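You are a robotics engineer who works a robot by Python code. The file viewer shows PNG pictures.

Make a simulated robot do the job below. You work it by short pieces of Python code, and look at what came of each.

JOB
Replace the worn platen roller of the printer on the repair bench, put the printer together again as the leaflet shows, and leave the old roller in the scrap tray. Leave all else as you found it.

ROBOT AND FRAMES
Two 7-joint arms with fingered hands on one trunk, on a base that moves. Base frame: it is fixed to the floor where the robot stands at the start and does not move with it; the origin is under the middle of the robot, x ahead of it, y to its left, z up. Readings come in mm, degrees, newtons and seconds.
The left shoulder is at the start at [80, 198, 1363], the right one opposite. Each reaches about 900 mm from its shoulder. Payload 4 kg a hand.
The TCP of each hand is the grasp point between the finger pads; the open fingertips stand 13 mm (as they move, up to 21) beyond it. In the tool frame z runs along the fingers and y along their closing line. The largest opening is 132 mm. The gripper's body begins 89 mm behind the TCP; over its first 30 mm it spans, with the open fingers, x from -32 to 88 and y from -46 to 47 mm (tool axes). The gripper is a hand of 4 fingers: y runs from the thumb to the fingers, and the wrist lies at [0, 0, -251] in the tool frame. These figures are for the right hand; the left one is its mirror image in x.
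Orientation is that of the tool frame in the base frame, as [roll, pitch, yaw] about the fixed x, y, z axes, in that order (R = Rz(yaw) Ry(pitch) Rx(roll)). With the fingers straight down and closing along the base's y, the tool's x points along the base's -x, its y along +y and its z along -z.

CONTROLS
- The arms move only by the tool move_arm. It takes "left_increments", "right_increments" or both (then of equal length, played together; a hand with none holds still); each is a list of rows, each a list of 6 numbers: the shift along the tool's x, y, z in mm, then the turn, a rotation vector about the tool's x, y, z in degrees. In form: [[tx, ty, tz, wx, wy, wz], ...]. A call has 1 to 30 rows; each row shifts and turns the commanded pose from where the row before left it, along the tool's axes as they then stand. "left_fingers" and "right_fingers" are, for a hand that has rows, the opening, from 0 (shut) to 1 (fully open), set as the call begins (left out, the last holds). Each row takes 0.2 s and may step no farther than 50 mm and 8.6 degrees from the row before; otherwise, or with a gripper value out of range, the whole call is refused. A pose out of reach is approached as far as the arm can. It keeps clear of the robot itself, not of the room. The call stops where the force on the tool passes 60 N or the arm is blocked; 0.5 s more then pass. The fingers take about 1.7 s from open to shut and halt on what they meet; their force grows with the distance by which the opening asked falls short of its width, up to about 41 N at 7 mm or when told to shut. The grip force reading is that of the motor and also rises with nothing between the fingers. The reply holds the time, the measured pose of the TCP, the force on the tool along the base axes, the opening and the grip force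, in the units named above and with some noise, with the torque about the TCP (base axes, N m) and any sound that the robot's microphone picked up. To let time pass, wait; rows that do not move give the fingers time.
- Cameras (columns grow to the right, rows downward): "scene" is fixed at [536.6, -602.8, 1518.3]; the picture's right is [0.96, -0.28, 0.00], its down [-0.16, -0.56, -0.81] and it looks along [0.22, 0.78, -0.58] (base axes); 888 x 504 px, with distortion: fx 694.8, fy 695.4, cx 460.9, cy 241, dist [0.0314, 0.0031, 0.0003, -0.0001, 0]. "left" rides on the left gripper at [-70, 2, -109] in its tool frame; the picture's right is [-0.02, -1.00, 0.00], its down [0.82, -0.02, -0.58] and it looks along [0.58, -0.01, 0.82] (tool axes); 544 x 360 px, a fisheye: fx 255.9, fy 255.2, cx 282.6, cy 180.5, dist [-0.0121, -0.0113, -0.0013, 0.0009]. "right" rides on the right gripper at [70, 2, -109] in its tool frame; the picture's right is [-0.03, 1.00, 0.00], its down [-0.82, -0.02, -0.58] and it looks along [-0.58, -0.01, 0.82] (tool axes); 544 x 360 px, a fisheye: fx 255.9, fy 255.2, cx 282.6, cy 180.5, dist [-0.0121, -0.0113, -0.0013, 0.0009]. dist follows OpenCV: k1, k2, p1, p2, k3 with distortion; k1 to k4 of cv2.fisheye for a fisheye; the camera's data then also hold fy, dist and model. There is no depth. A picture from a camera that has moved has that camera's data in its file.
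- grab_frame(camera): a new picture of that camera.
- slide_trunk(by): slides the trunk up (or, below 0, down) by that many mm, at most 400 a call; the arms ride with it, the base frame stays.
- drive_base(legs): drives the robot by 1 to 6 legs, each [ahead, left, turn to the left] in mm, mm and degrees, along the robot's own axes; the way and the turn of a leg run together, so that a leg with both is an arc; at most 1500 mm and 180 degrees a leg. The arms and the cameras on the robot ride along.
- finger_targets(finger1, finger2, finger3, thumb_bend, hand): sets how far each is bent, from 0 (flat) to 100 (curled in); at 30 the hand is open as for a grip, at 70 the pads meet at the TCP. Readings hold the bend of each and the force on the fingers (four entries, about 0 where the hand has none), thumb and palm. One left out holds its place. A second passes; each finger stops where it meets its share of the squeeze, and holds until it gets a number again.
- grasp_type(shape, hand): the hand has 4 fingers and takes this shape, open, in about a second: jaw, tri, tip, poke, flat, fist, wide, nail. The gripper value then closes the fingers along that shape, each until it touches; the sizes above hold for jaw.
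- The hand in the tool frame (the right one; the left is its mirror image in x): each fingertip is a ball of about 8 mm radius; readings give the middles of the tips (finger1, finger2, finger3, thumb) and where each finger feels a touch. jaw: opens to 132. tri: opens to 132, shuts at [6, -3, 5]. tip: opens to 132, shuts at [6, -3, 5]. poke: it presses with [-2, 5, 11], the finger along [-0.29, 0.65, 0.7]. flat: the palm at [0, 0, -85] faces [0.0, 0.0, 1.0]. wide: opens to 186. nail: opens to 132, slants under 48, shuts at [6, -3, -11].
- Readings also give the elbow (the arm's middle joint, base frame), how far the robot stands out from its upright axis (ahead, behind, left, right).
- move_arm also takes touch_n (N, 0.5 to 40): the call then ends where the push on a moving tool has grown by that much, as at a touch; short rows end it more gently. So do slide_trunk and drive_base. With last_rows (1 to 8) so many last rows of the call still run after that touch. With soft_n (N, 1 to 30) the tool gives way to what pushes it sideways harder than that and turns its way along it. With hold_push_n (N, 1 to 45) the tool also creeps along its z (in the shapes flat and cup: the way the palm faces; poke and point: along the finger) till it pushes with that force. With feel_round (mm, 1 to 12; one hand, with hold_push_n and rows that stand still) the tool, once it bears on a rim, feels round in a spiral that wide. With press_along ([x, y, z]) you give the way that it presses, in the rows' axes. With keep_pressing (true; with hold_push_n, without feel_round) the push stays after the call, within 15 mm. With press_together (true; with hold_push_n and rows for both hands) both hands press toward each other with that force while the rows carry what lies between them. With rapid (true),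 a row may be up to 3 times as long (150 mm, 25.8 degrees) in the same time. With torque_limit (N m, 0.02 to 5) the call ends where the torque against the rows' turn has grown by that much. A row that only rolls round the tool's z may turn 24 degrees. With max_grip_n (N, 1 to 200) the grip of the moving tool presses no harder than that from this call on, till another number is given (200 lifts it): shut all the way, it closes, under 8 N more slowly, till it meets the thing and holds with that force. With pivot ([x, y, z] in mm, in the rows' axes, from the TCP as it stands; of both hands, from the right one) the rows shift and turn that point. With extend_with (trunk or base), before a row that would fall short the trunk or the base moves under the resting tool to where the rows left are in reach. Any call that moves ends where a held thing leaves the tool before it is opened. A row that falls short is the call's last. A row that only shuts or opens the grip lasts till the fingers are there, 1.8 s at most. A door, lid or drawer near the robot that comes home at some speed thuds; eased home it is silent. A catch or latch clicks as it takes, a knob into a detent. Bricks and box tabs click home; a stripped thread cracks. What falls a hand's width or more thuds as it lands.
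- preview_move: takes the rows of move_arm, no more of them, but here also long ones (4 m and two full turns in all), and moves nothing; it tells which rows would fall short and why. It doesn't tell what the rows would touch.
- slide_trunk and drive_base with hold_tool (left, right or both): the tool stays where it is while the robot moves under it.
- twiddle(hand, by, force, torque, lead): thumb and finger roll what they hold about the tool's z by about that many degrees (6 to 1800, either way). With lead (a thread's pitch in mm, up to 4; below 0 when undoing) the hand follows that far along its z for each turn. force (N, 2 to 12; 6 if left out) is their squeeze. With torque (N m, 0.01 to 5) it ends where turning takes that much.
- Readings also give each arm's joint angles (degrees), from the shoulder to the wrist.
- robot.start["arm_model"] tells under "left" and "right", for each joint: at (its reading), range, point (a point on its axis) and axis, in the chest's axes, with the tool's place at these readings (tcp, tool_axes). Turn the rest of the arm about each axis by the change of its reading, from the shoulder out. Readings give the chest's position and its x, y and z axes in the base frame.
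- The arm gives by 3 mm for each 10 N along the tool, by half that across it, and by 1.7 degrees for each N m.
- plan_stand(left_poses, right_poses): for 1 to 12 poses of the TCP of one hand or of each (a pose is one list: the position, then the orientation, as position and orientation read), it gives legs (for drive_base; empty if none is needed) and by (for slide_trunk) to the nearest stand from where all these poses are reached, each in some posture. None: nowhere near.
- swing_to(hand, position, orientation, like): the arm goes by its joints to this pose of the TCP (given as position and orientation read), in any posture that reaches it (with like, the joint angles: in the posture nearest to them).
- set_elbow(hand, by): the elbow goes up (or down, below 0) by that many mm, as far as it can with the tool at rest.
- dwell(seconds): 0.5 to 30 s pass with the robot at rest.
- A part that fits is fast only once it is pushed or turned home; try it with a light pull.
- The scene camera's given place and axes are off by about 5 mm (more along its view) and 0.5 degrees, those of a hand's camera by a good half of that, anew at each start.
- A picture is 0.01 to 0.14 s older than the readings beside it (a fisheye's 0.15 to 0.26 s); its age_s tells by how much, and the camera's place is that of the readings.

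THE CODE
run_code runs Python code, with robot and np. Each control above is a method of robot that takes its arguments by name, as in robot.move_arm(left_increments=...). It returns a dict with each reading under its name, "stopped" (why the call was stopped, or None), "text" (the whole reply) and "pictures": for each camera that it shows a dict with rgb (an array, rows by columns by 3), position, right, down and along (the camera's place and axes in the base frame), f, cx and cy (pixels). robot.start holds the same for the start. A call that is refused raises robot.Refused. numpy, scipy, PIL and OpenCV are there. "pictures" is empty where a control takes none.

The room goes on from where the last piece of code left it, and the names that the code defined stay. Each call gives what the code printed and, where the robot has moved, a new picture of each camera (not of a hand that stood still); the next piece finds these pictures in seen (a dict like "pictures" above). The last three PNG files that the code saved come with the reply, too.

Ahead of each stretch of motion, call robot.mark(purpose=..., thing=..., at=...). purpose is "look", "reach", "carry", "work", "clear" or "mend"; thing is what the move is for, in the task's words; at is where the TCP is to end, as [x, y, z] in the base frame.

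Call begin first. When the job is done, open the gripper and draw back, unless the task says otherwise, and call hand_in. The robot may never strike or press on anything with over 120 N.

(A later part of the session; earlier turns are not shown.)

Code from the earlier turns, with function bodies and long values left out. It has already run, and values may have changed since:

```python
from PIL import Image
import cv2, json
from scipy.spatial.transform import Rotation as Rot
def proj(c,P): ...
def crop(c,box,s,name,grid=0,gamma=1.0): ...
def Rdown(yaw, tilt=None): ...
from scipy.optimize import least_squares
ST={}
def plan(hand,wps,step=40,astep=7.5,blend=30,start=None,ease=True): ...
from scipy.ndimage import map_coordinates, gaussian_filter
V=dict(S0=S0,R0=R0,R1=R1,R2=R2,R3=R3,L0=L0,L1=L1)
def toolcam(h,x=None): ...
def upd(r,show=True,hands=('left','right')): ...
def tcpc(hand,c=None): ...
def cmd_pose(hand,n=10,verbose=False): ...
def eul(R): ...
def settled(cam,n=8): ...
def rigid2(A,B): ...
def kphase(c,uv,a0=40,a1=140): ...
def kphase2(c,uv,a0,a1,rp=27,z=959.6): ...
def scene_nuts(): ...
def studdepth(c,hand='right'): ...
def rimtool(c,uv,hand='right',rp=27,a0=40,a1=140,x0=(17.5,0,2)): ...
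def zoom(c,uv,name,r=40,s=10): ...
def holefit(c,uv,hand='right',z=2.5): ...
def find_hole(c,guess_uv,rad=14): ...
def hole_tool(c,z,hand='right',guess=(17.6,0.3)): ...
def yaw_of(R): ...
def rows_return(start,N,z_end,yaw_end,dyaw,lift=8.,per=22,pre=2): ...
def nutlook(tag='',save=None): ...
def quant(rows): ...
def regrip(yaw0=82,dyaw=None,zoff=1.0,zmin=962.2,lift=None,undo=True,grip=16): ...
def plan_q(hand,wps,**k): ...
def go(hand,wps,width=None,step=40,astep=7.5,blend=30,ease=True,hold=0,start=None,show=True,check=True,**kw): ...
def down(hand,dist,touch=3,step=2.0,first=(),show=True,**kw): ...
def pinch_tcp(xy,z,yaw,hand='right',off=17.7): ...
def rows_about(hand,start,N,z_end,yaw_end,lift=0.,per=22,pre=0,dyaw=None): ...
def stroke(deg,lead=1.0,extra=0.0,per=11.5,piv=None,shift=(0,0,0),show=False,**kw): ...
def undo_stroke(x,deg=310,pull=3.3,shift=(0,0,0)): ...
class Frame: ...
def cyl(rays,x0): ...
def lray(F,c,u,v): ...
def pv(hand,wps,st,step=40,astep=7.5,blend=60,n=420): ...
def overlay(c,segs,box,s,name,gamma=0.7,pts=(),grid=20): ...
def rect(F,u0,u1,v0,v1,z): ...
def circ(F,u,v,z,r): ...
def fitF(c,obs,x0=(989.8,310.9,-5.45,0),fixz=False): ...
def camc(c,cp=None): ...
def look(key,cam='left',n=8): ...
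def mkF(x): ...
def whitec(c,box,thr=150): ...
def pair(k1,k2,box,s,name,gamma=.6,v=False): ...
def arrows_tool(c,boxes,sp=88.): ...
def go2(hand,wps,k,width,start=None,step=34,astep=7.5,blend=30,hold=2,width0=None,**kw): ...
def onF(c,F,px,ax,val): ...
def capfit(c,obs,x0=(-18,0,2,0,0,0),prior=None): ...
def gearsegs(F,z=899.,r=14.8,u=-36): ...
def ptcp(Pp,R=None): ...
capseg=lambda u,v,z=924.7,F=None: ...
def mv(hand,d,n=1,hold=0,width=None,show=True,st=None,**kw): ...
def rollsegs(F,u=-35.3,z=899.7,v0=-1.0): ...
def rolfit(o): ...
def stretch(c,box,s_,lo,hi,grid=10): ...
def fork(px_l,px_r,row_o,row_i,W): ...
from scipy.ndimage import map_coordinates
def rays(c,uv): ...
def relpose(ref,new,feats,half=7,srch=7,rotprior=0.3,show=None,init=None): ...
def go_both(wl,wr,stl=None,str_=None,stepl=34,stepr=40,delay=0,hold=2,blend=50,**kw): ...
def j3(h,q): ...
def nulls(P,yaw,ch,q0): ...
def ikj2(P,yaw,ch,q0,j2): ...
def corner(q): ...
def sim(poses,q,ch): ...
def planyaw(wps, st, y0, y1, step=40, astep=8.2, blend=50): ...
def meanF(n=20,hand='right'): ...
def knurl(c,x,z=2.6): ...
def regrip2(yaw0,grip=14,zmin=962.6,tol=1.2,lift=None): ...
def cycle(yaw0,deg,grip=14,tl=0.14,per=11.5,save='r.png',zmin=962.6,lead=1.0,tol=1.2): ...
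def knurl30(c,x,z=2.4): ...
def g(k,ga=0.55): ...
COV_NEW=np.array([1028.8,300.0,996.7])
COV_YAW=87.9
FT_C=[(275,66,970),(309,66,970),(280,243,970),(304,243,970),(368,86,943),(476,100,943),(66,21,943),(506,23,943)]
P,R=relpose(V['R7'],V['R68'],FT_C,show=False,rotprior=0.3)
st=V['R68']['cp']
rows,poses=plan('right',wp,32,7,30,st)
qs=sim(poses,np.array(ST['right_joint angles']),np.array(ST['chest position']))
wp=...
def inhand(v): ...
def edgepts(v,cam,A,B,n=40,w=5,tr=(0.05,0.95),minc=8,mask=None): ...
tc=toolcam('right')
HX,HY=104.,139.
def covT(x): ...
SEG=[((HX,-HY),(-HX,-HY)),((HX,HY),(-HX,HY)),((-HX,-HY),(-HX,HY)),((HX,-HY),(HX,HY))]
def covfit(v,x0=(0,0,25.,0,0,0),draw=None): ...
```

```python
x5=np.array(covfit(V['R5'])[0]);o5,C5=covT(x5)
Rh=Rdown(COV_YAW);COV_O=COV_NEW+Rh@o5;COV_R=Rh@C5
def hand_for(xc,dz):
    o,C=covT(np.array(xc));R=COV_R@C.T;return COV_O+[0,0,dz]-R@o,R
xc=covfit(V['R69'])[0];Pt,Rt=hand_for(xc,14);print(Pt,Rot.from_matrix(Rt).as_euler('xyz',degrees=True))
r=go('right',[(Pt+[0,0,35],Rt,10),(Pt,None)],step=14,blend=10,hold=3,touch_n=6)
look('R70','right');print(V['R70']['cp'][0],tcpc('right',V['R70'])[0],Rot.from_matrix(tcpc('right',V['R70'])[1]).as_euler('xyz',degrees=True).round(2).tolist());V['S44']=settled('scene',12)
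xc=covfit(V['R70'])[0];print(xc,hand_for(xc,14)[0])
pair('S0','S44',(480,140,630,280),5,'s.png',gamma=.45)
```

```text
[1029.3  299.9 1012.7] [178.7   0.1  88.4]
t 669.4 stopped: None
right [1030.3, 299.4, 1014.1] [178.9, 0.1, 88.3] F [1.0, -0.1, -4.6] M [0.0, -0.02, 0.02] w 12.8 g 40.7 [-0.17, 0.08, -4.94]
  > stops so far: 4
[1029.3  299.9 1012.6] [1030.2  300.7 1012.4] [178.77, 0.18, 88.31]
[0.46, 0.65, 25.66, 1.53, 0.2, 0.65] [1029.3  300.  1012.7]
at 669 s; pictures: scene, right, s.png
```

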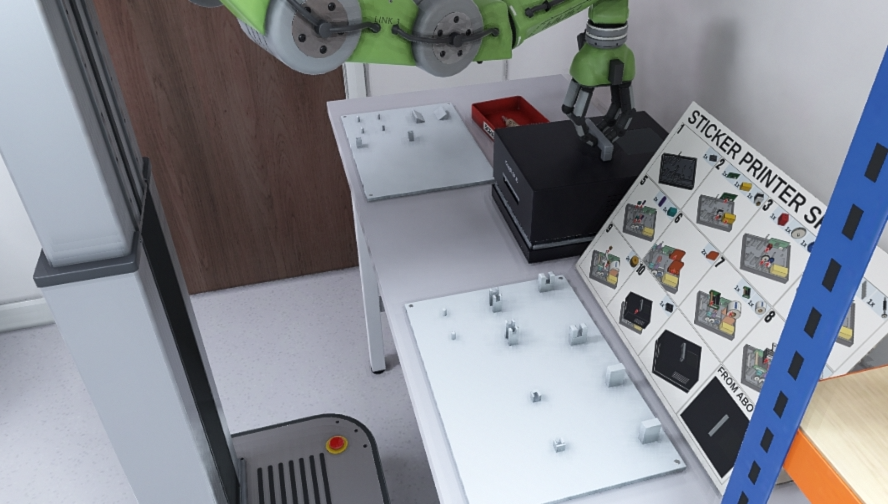

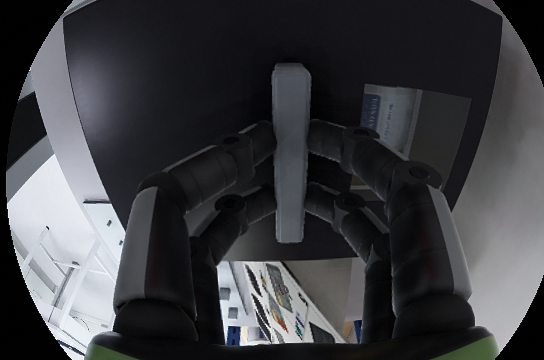

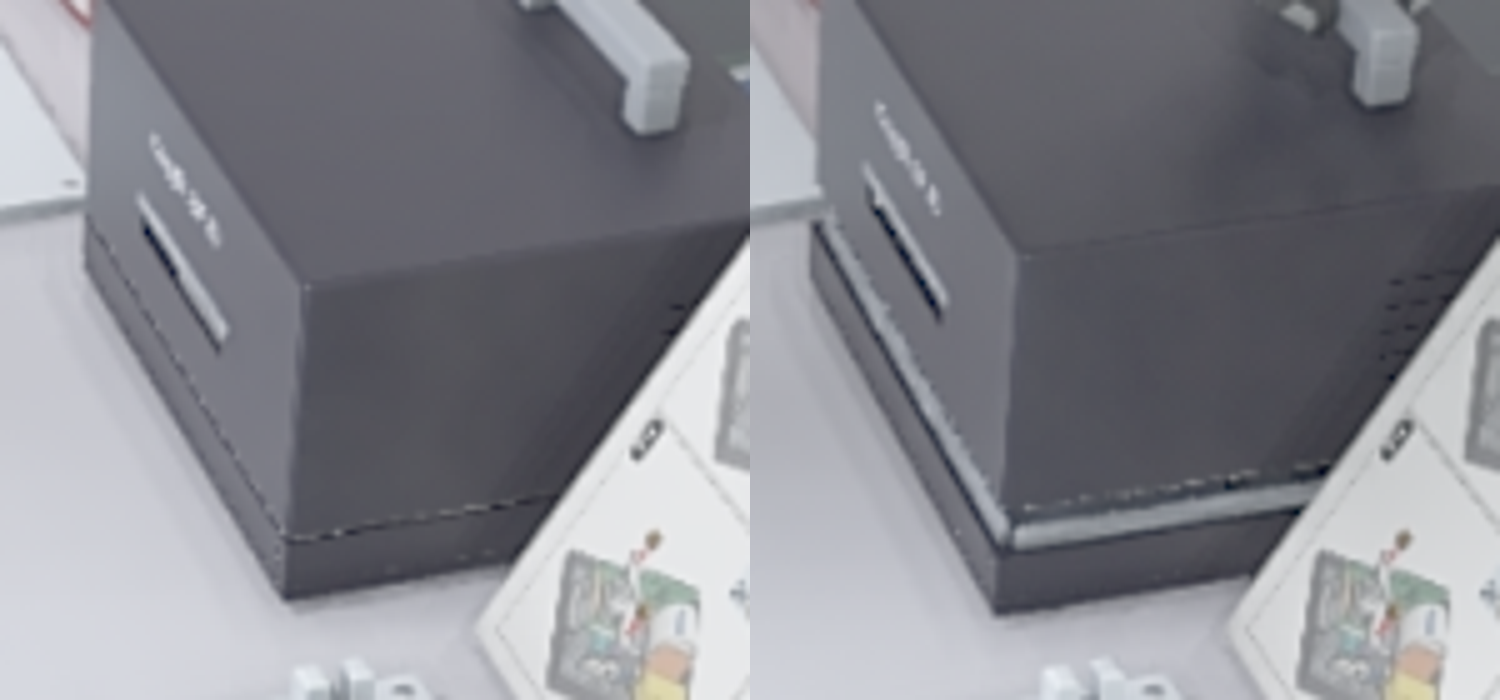

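```python
def vedge(v,rows,c0,c1):
    gi=gaussian_filter(np.sqrt(v['f32'].mean(2)+2)*16,(1.0,0.5));out=[]
    for r_ in rows:
        cs_=np.arange(c0,c1,0.1);pr=map_coordinates(gi,[0*cs_+r_,cs_],order=1);gr=np.abs(gaussian_filter(pr,3,order=1));k=np.argmax(gr);lo=max(0,k-10);ww=np.clip(gr[lo:k+11]-gr[k]*.5,0,None);out.append((r_,round(float(ww@cs_[lo:k+11]/ww.sum()),2)))
    return out
print('S0 left',vedge(V['S0'],range(146,194,4),492,503))
print('S44 left',vedge(V['S44'],range(142,196,3),488,500))
print('S0 right',vedge(V['S0'],range(200,260,5),534,543))
print('S44 right',vedge(V['S44'],range(194,262,4),526,537))
Image.fromarray(np.hstack([stretch(V['S44'],(485,135,515,205),11,10,150,grid=5),stretch(V['S0'],(488,135,518,205),11,10,150,grid=5),stretch(V['S44'],(515,200,555,270),11,5,90,grid=5)])).save('s.png')
```

```text
S0 left [(146, 497.17), (150, 497.49), (154, 497.47), (158, 497.37), (162, 497.33), (166, 497.24), (170, 497.29), (174, 496.6), (178, 496.69), (182, 496.38), (186, 496.32), (190, 496.2)]
S44 left [(142, 493.11), (145, 493.25), (148, 493.22), (151, 493.24), (154, 493.05), (157, 493.05), (160, 492.92), (163, 492.9), (166, 492.43), (169, 492.71), (172, 492.69), (175, 492.68), (178, 493.74), (181, 496.59), (184, 491.6), (187, 491.65), (190, 491.4), (193, 491.39)]
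S0 right [(200, 539.52), (205, 539.91), (210, 538.59), (215, 538.93), (220, 539.36), (225, 538.26), (230, 538.29), (235, 537.4), (240, 537.54), (245, 536.77), (250, 536.64), (255, 536.51)]
S44 right [(194, 532.92), (198, 532.53), (202, 532.25), (206, 532.25), (210, 531.77), (214, 531.49), (218, 531.48), (222, 531.1), (226, 530.56), (230, 530.56), (234, 530.37), (238, 527.4), (242, 530.41), (246, 532.67), (250, 527.84), (254, 528.71), (258, 526.62)]
at 669 s; pictures: s.png
```

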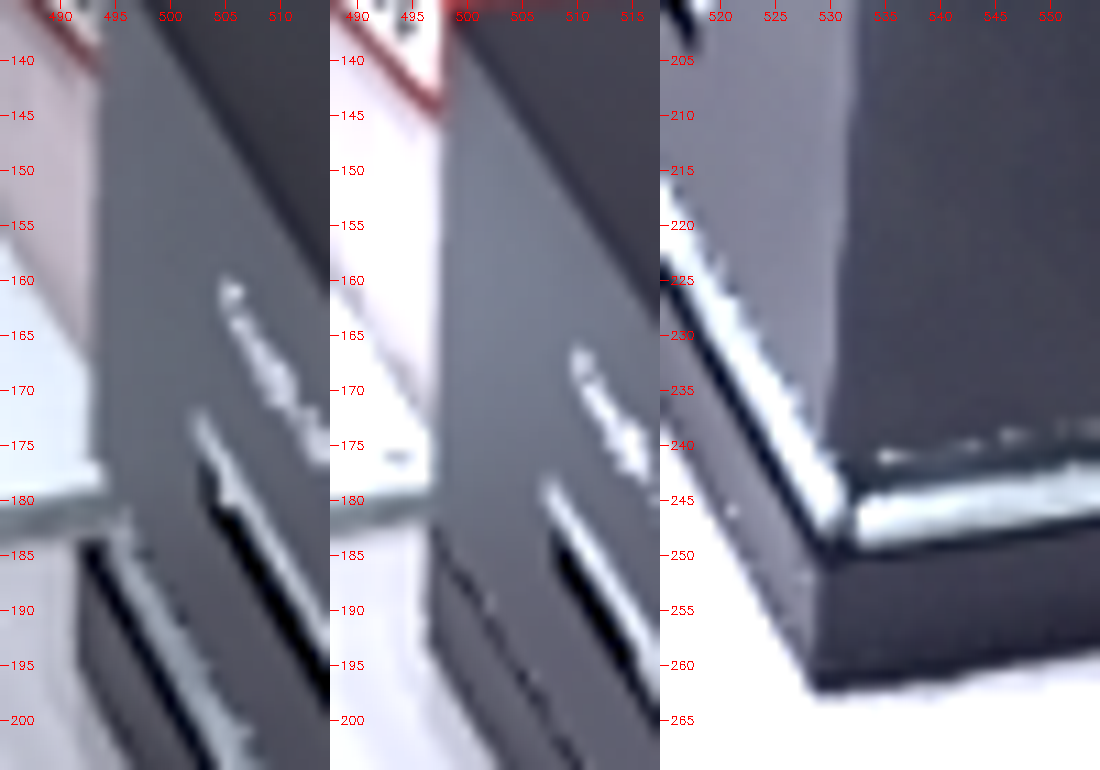

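```python
R=V['R70']['cp'][1];dn=R.T@np.array([0,0,-1.]);lat=R.T@np.array([-0.6,-0.3,0])
rows=[np.r_[lat+dn*2.5,-0.15,-0.1,-0.1]]+[np.r_[dn*2.0,0,0,0]]*3+[np.r_[dn*1.2,0,0,0]]*6
r=upd(robot.move_arm(right_increments=quant(rows),touch_n=6),True,('right',))
look('R71','right');print(V['R71']['cp'][0],tcpc('right',V['R71'])[0]);V['S45']=settled('scene',12)
xc=covfit(V['R71'])[0];P,R=tcpc('right',V['R71']);o,C=covT(np.array(xc));print(xc,'cover vs seat',P+R@o-COV_O,np.degrees(Rot.from_matrix(R@C@COV_R.T).as_rotvec()).round(2).tolist())
pair('S0','S45',(480,140,630,280),5,'s.png',gamma=.45)
```

```text
t 671.6 stopped: None
right [1028.8, 298.7, 997.9] [178.9, 0.1, 88.3] F [0.7, -0.4, -4.3] M [0.03, 0.01, 0.02] w 12.5 g 40.9 
  > stops so far: 4
[1028.8  299.6  996.8] [1028.9  298.7  998.4]
[0.49, 0.66, 25.68, 1.53, 0.18, 0.65] cover vs seat [-0.6 -1.2 -0.3] [0.06, 0.38, -0.11]
at 672 s; pictures: scene, right, s.png
```

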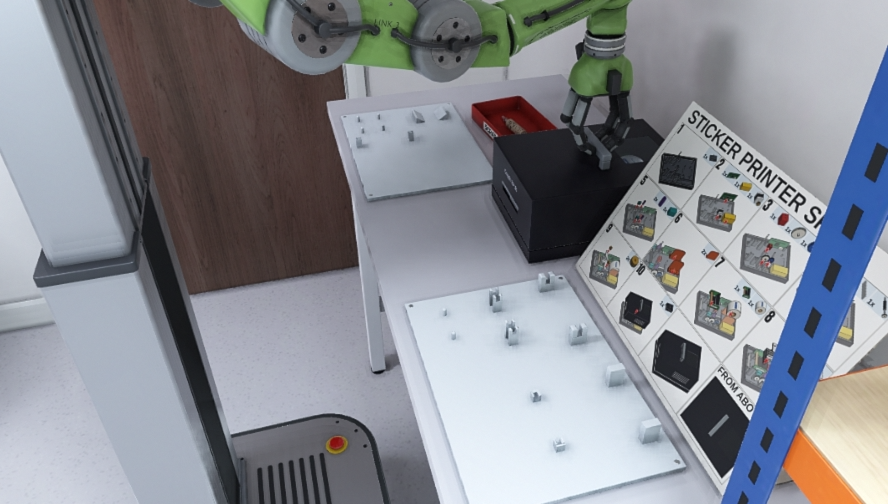

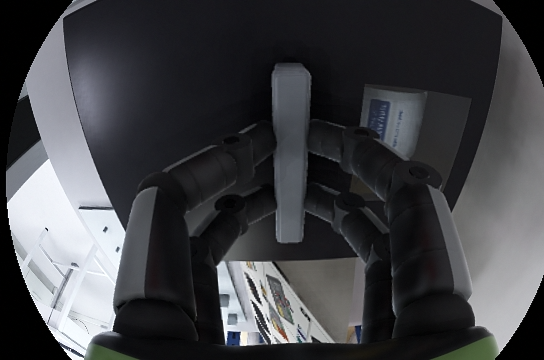

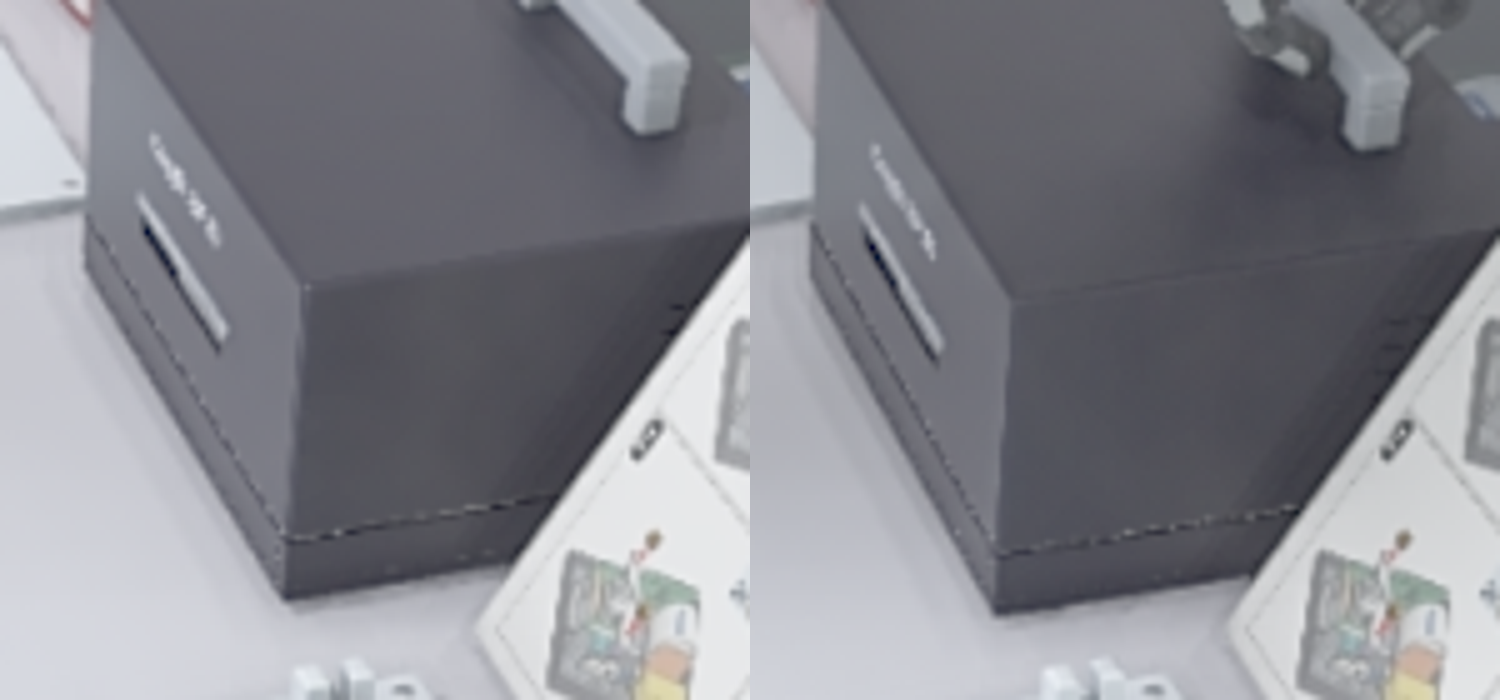

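```python
robot.mark(purpose='work',thing='press the printer cover home',at=[1028.8,299.6,994])
rows=[np.r_[dn*0.7,0,0,0]]*11
r=upd(robot.move_arm(right_increments=quant(rows),touch_n=20),True,('right',))
print(r.get('heard'))
look('R72','right');print(V['R72']['cp'][0],tcpc('right',V['R72'])[0]);V['S46']=settled('scene',12)
xc=covfit(V['R72'])[0];P,R=tcpc('right',V['R72']);o,C=covT(np.array(xc));print(xc,'cover vs seat',P+R@o-COV_O,np.degrees(Rot.from_matrix(R@C@COV_R.T).as_rotvec()).round(2).tolist())
pair('S0','S46',(480,140,630,280),5,'s.png',gamma=.45)
```

```text
t 674.0 stopped: None
right [1028.8, 298.8, 997.4] [178.5, -0.1, 88.5] F [-4.1, -2.7, 12.8] M [-0.02, 0.1, 0.04] w 13.3 g 40.9 
  > heard: snap
  > stops so far: 4
snap
[1028.8  299.6  989.1] [1029.   298.7  998.2]
[0.34, 0.38, 25.09, 1.72, 0.04, 0.62] cover vs seat [-0.6 -1.3  0.1] [0.17, 0.16, -0.01]
at 674 s; pictures: scene, s.png
```

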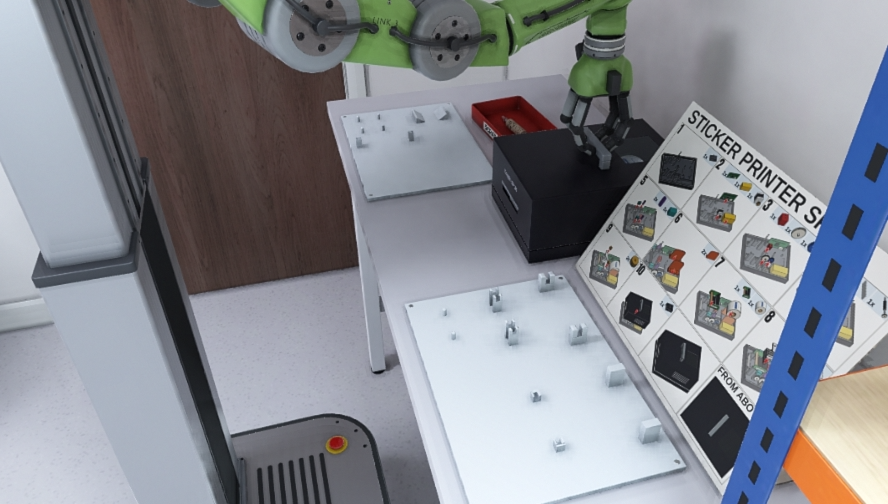

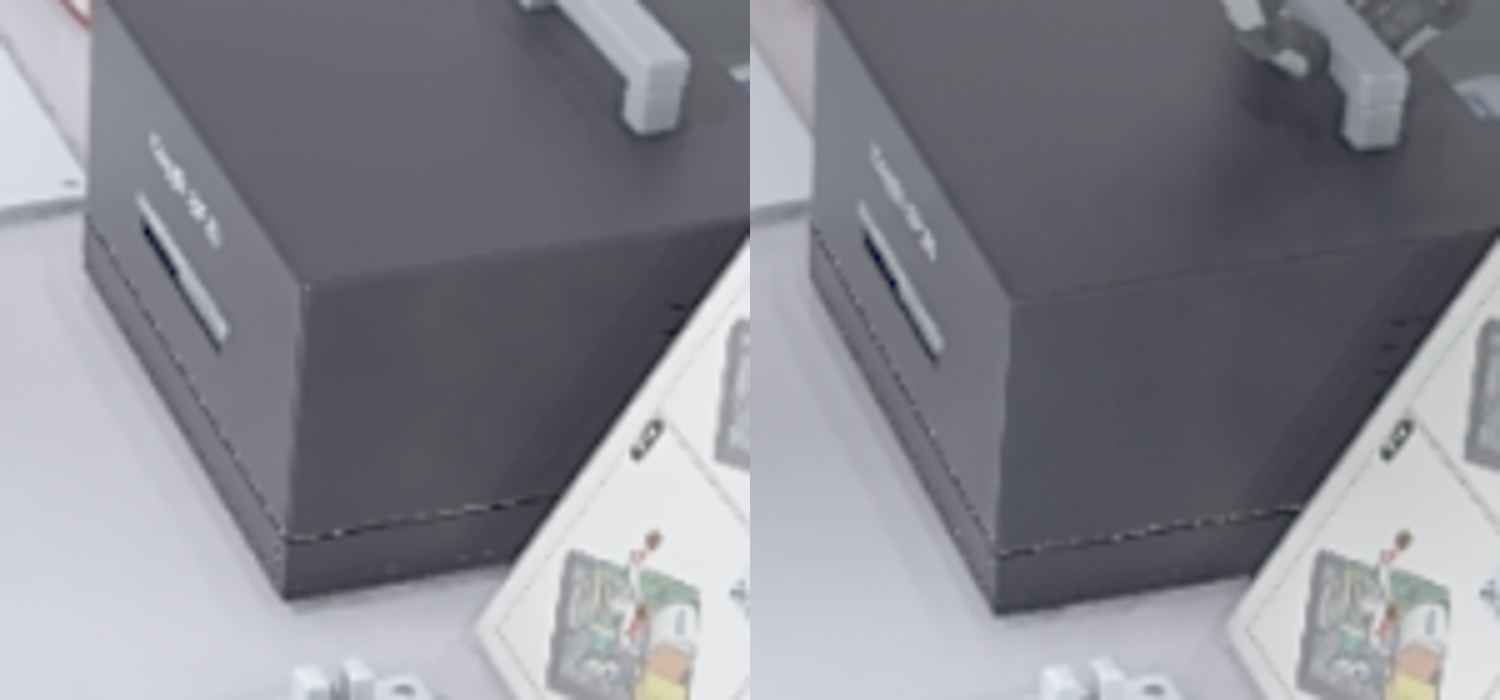

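```python
robot.mark(purpose='clear',thing='printer cover',at=[900,270,1085])
r=upd(robot.move_arm(right_increments=quant([np.r_[-dn*3.5,0,0,0]]*2+[[0]*6])),True,('right',));print(r.get('heard'))
st=cmd_pose('right',8)
wp=[(st[0]+[0,0,60],Rdown(88),35),((900,270,1085),Rdown(100))]
rows,poses=plan('right',wp,32,7,35,st);rows=[[0]*6]*4+quant(rows)+[[0]*6]*2
print(robot.preview_move(right_increments=rows)['text'][:30])
r=upd(robot.move_arm(right_increments=rows,right_fingers=0.85),True);print(r.get('heard'))
look('R73','right');V['S47']=settled('scene',12)
pair('S0','S47',(300,40,760,504),2,'s.png',gamma=.65)
crop(V['R73'],(0,0,544,360),2,'r.png',gamma=.55)
```

```text
t 674.7 stopped: None
right [1028.7, 298.7, 997.8] [178.6, 0.2, 88.5] F [-1.0, -1.5, 0.5] M [0.03, 0.0, 0.03] w 13.2 g 40.9 
  > stops so far: 4
None
every row is in reach
right fi
t 680.4 stopped: None
left [914.7, 658.2, 1045.8] [180.0, 0.0, -5.3] F [0.1, -0.4, -0.4] M [0.0, -0.01, -0.02] w 105.5 g 0.2 [-0.58, -0.08, -0.16]
right [899.4, 270.0, 1085.4] [179.9, 0.3, 100.1] F [-0.1, 0.3, 0.7] M [0.01, -0.03, 0.0] w 112.1 g 0.0 [-0.19, -0.17, 0.22]
  > stops so far: 4
None
at 680 s; pictures: scene, right, s.png, r.png
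```

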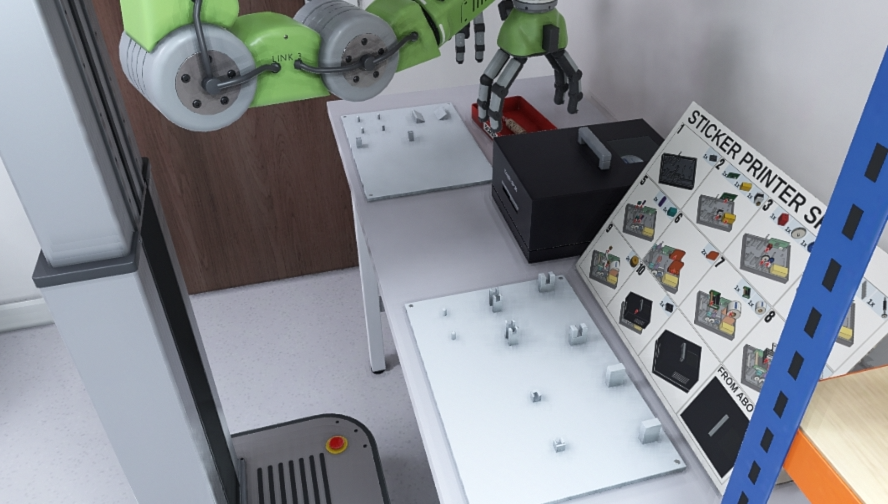

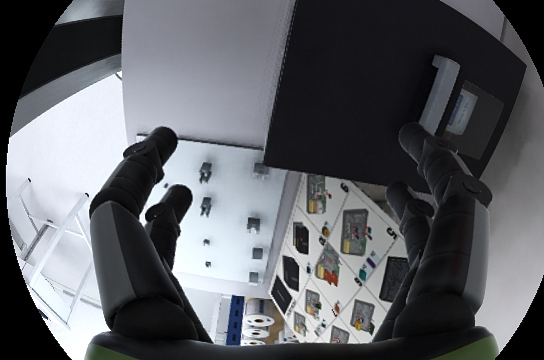

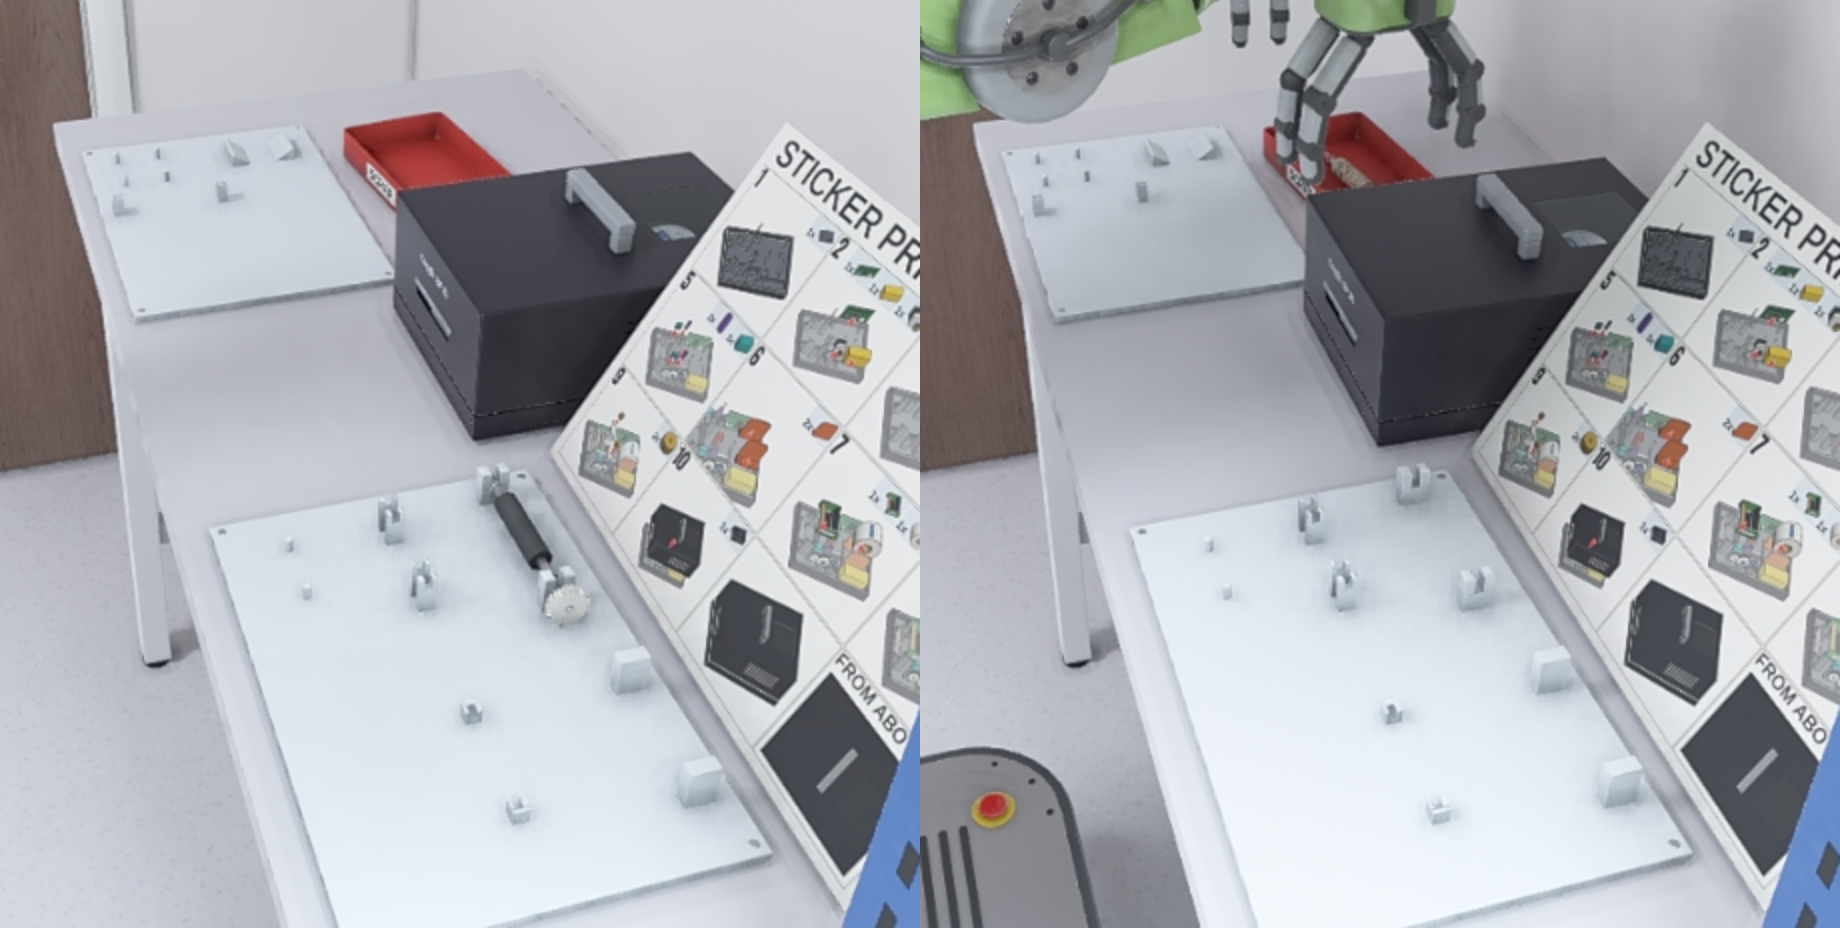

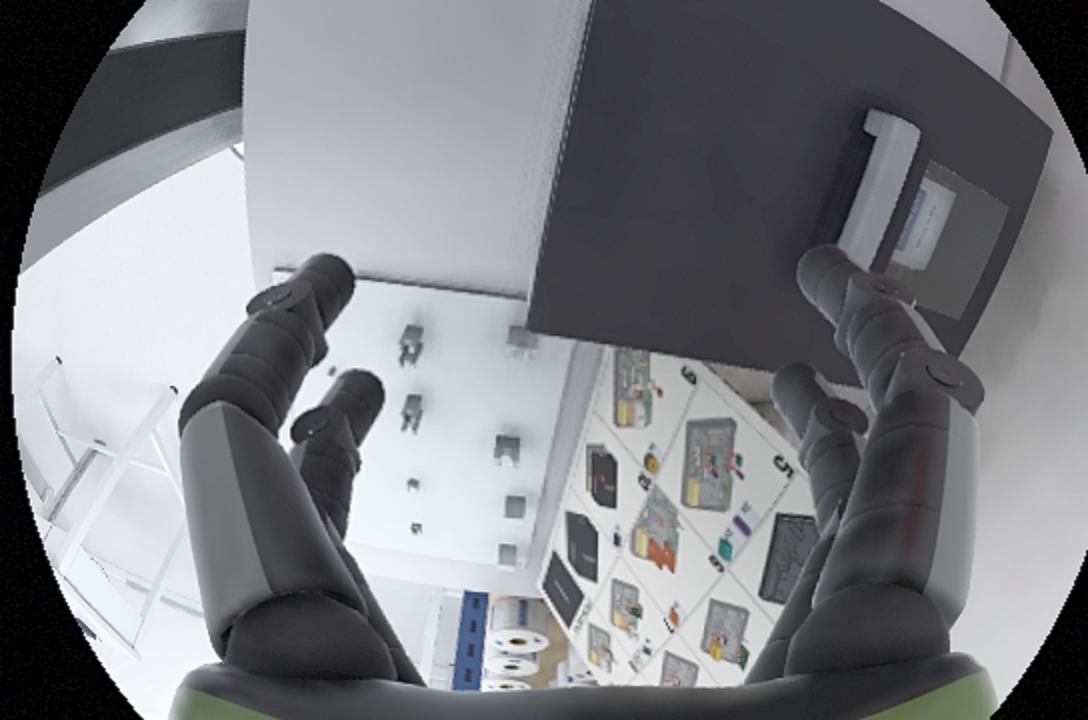

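```python
v=settled('left',8);crop(v,(0,0,544,360),2.2,'l.png',gamma=.55)
pair('S0','S47',(480,140,630,280),5,'s.png',gamma=.45)
```

```text
at 680 s; pictures: l.png, s.png
```

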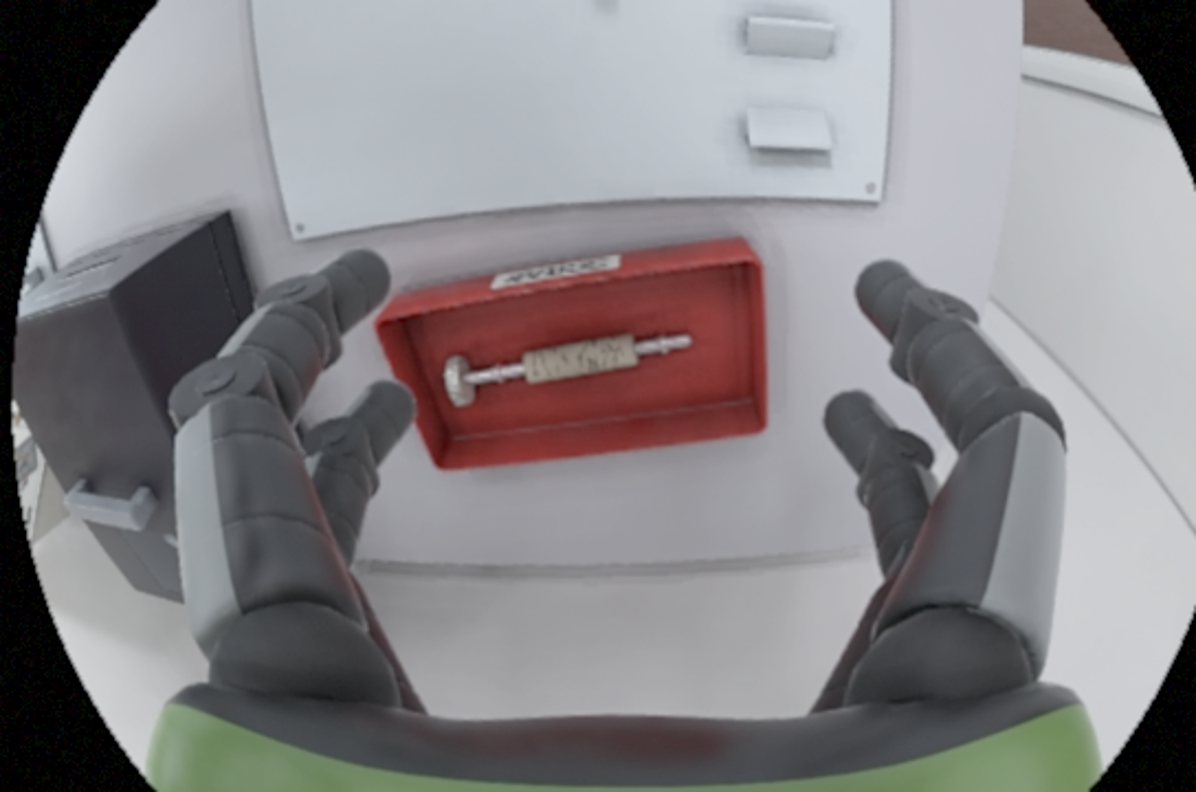

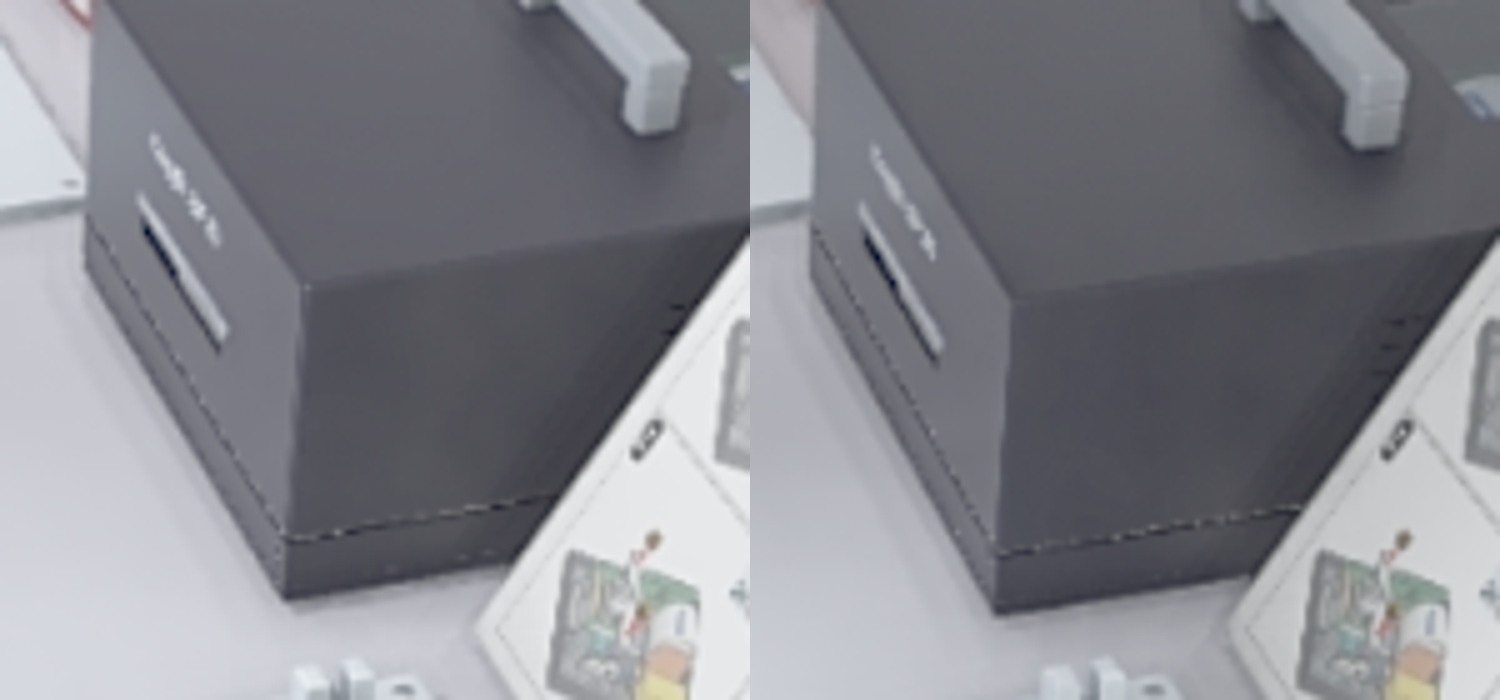

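Request:
hand_in()

```text
Handed in.
```

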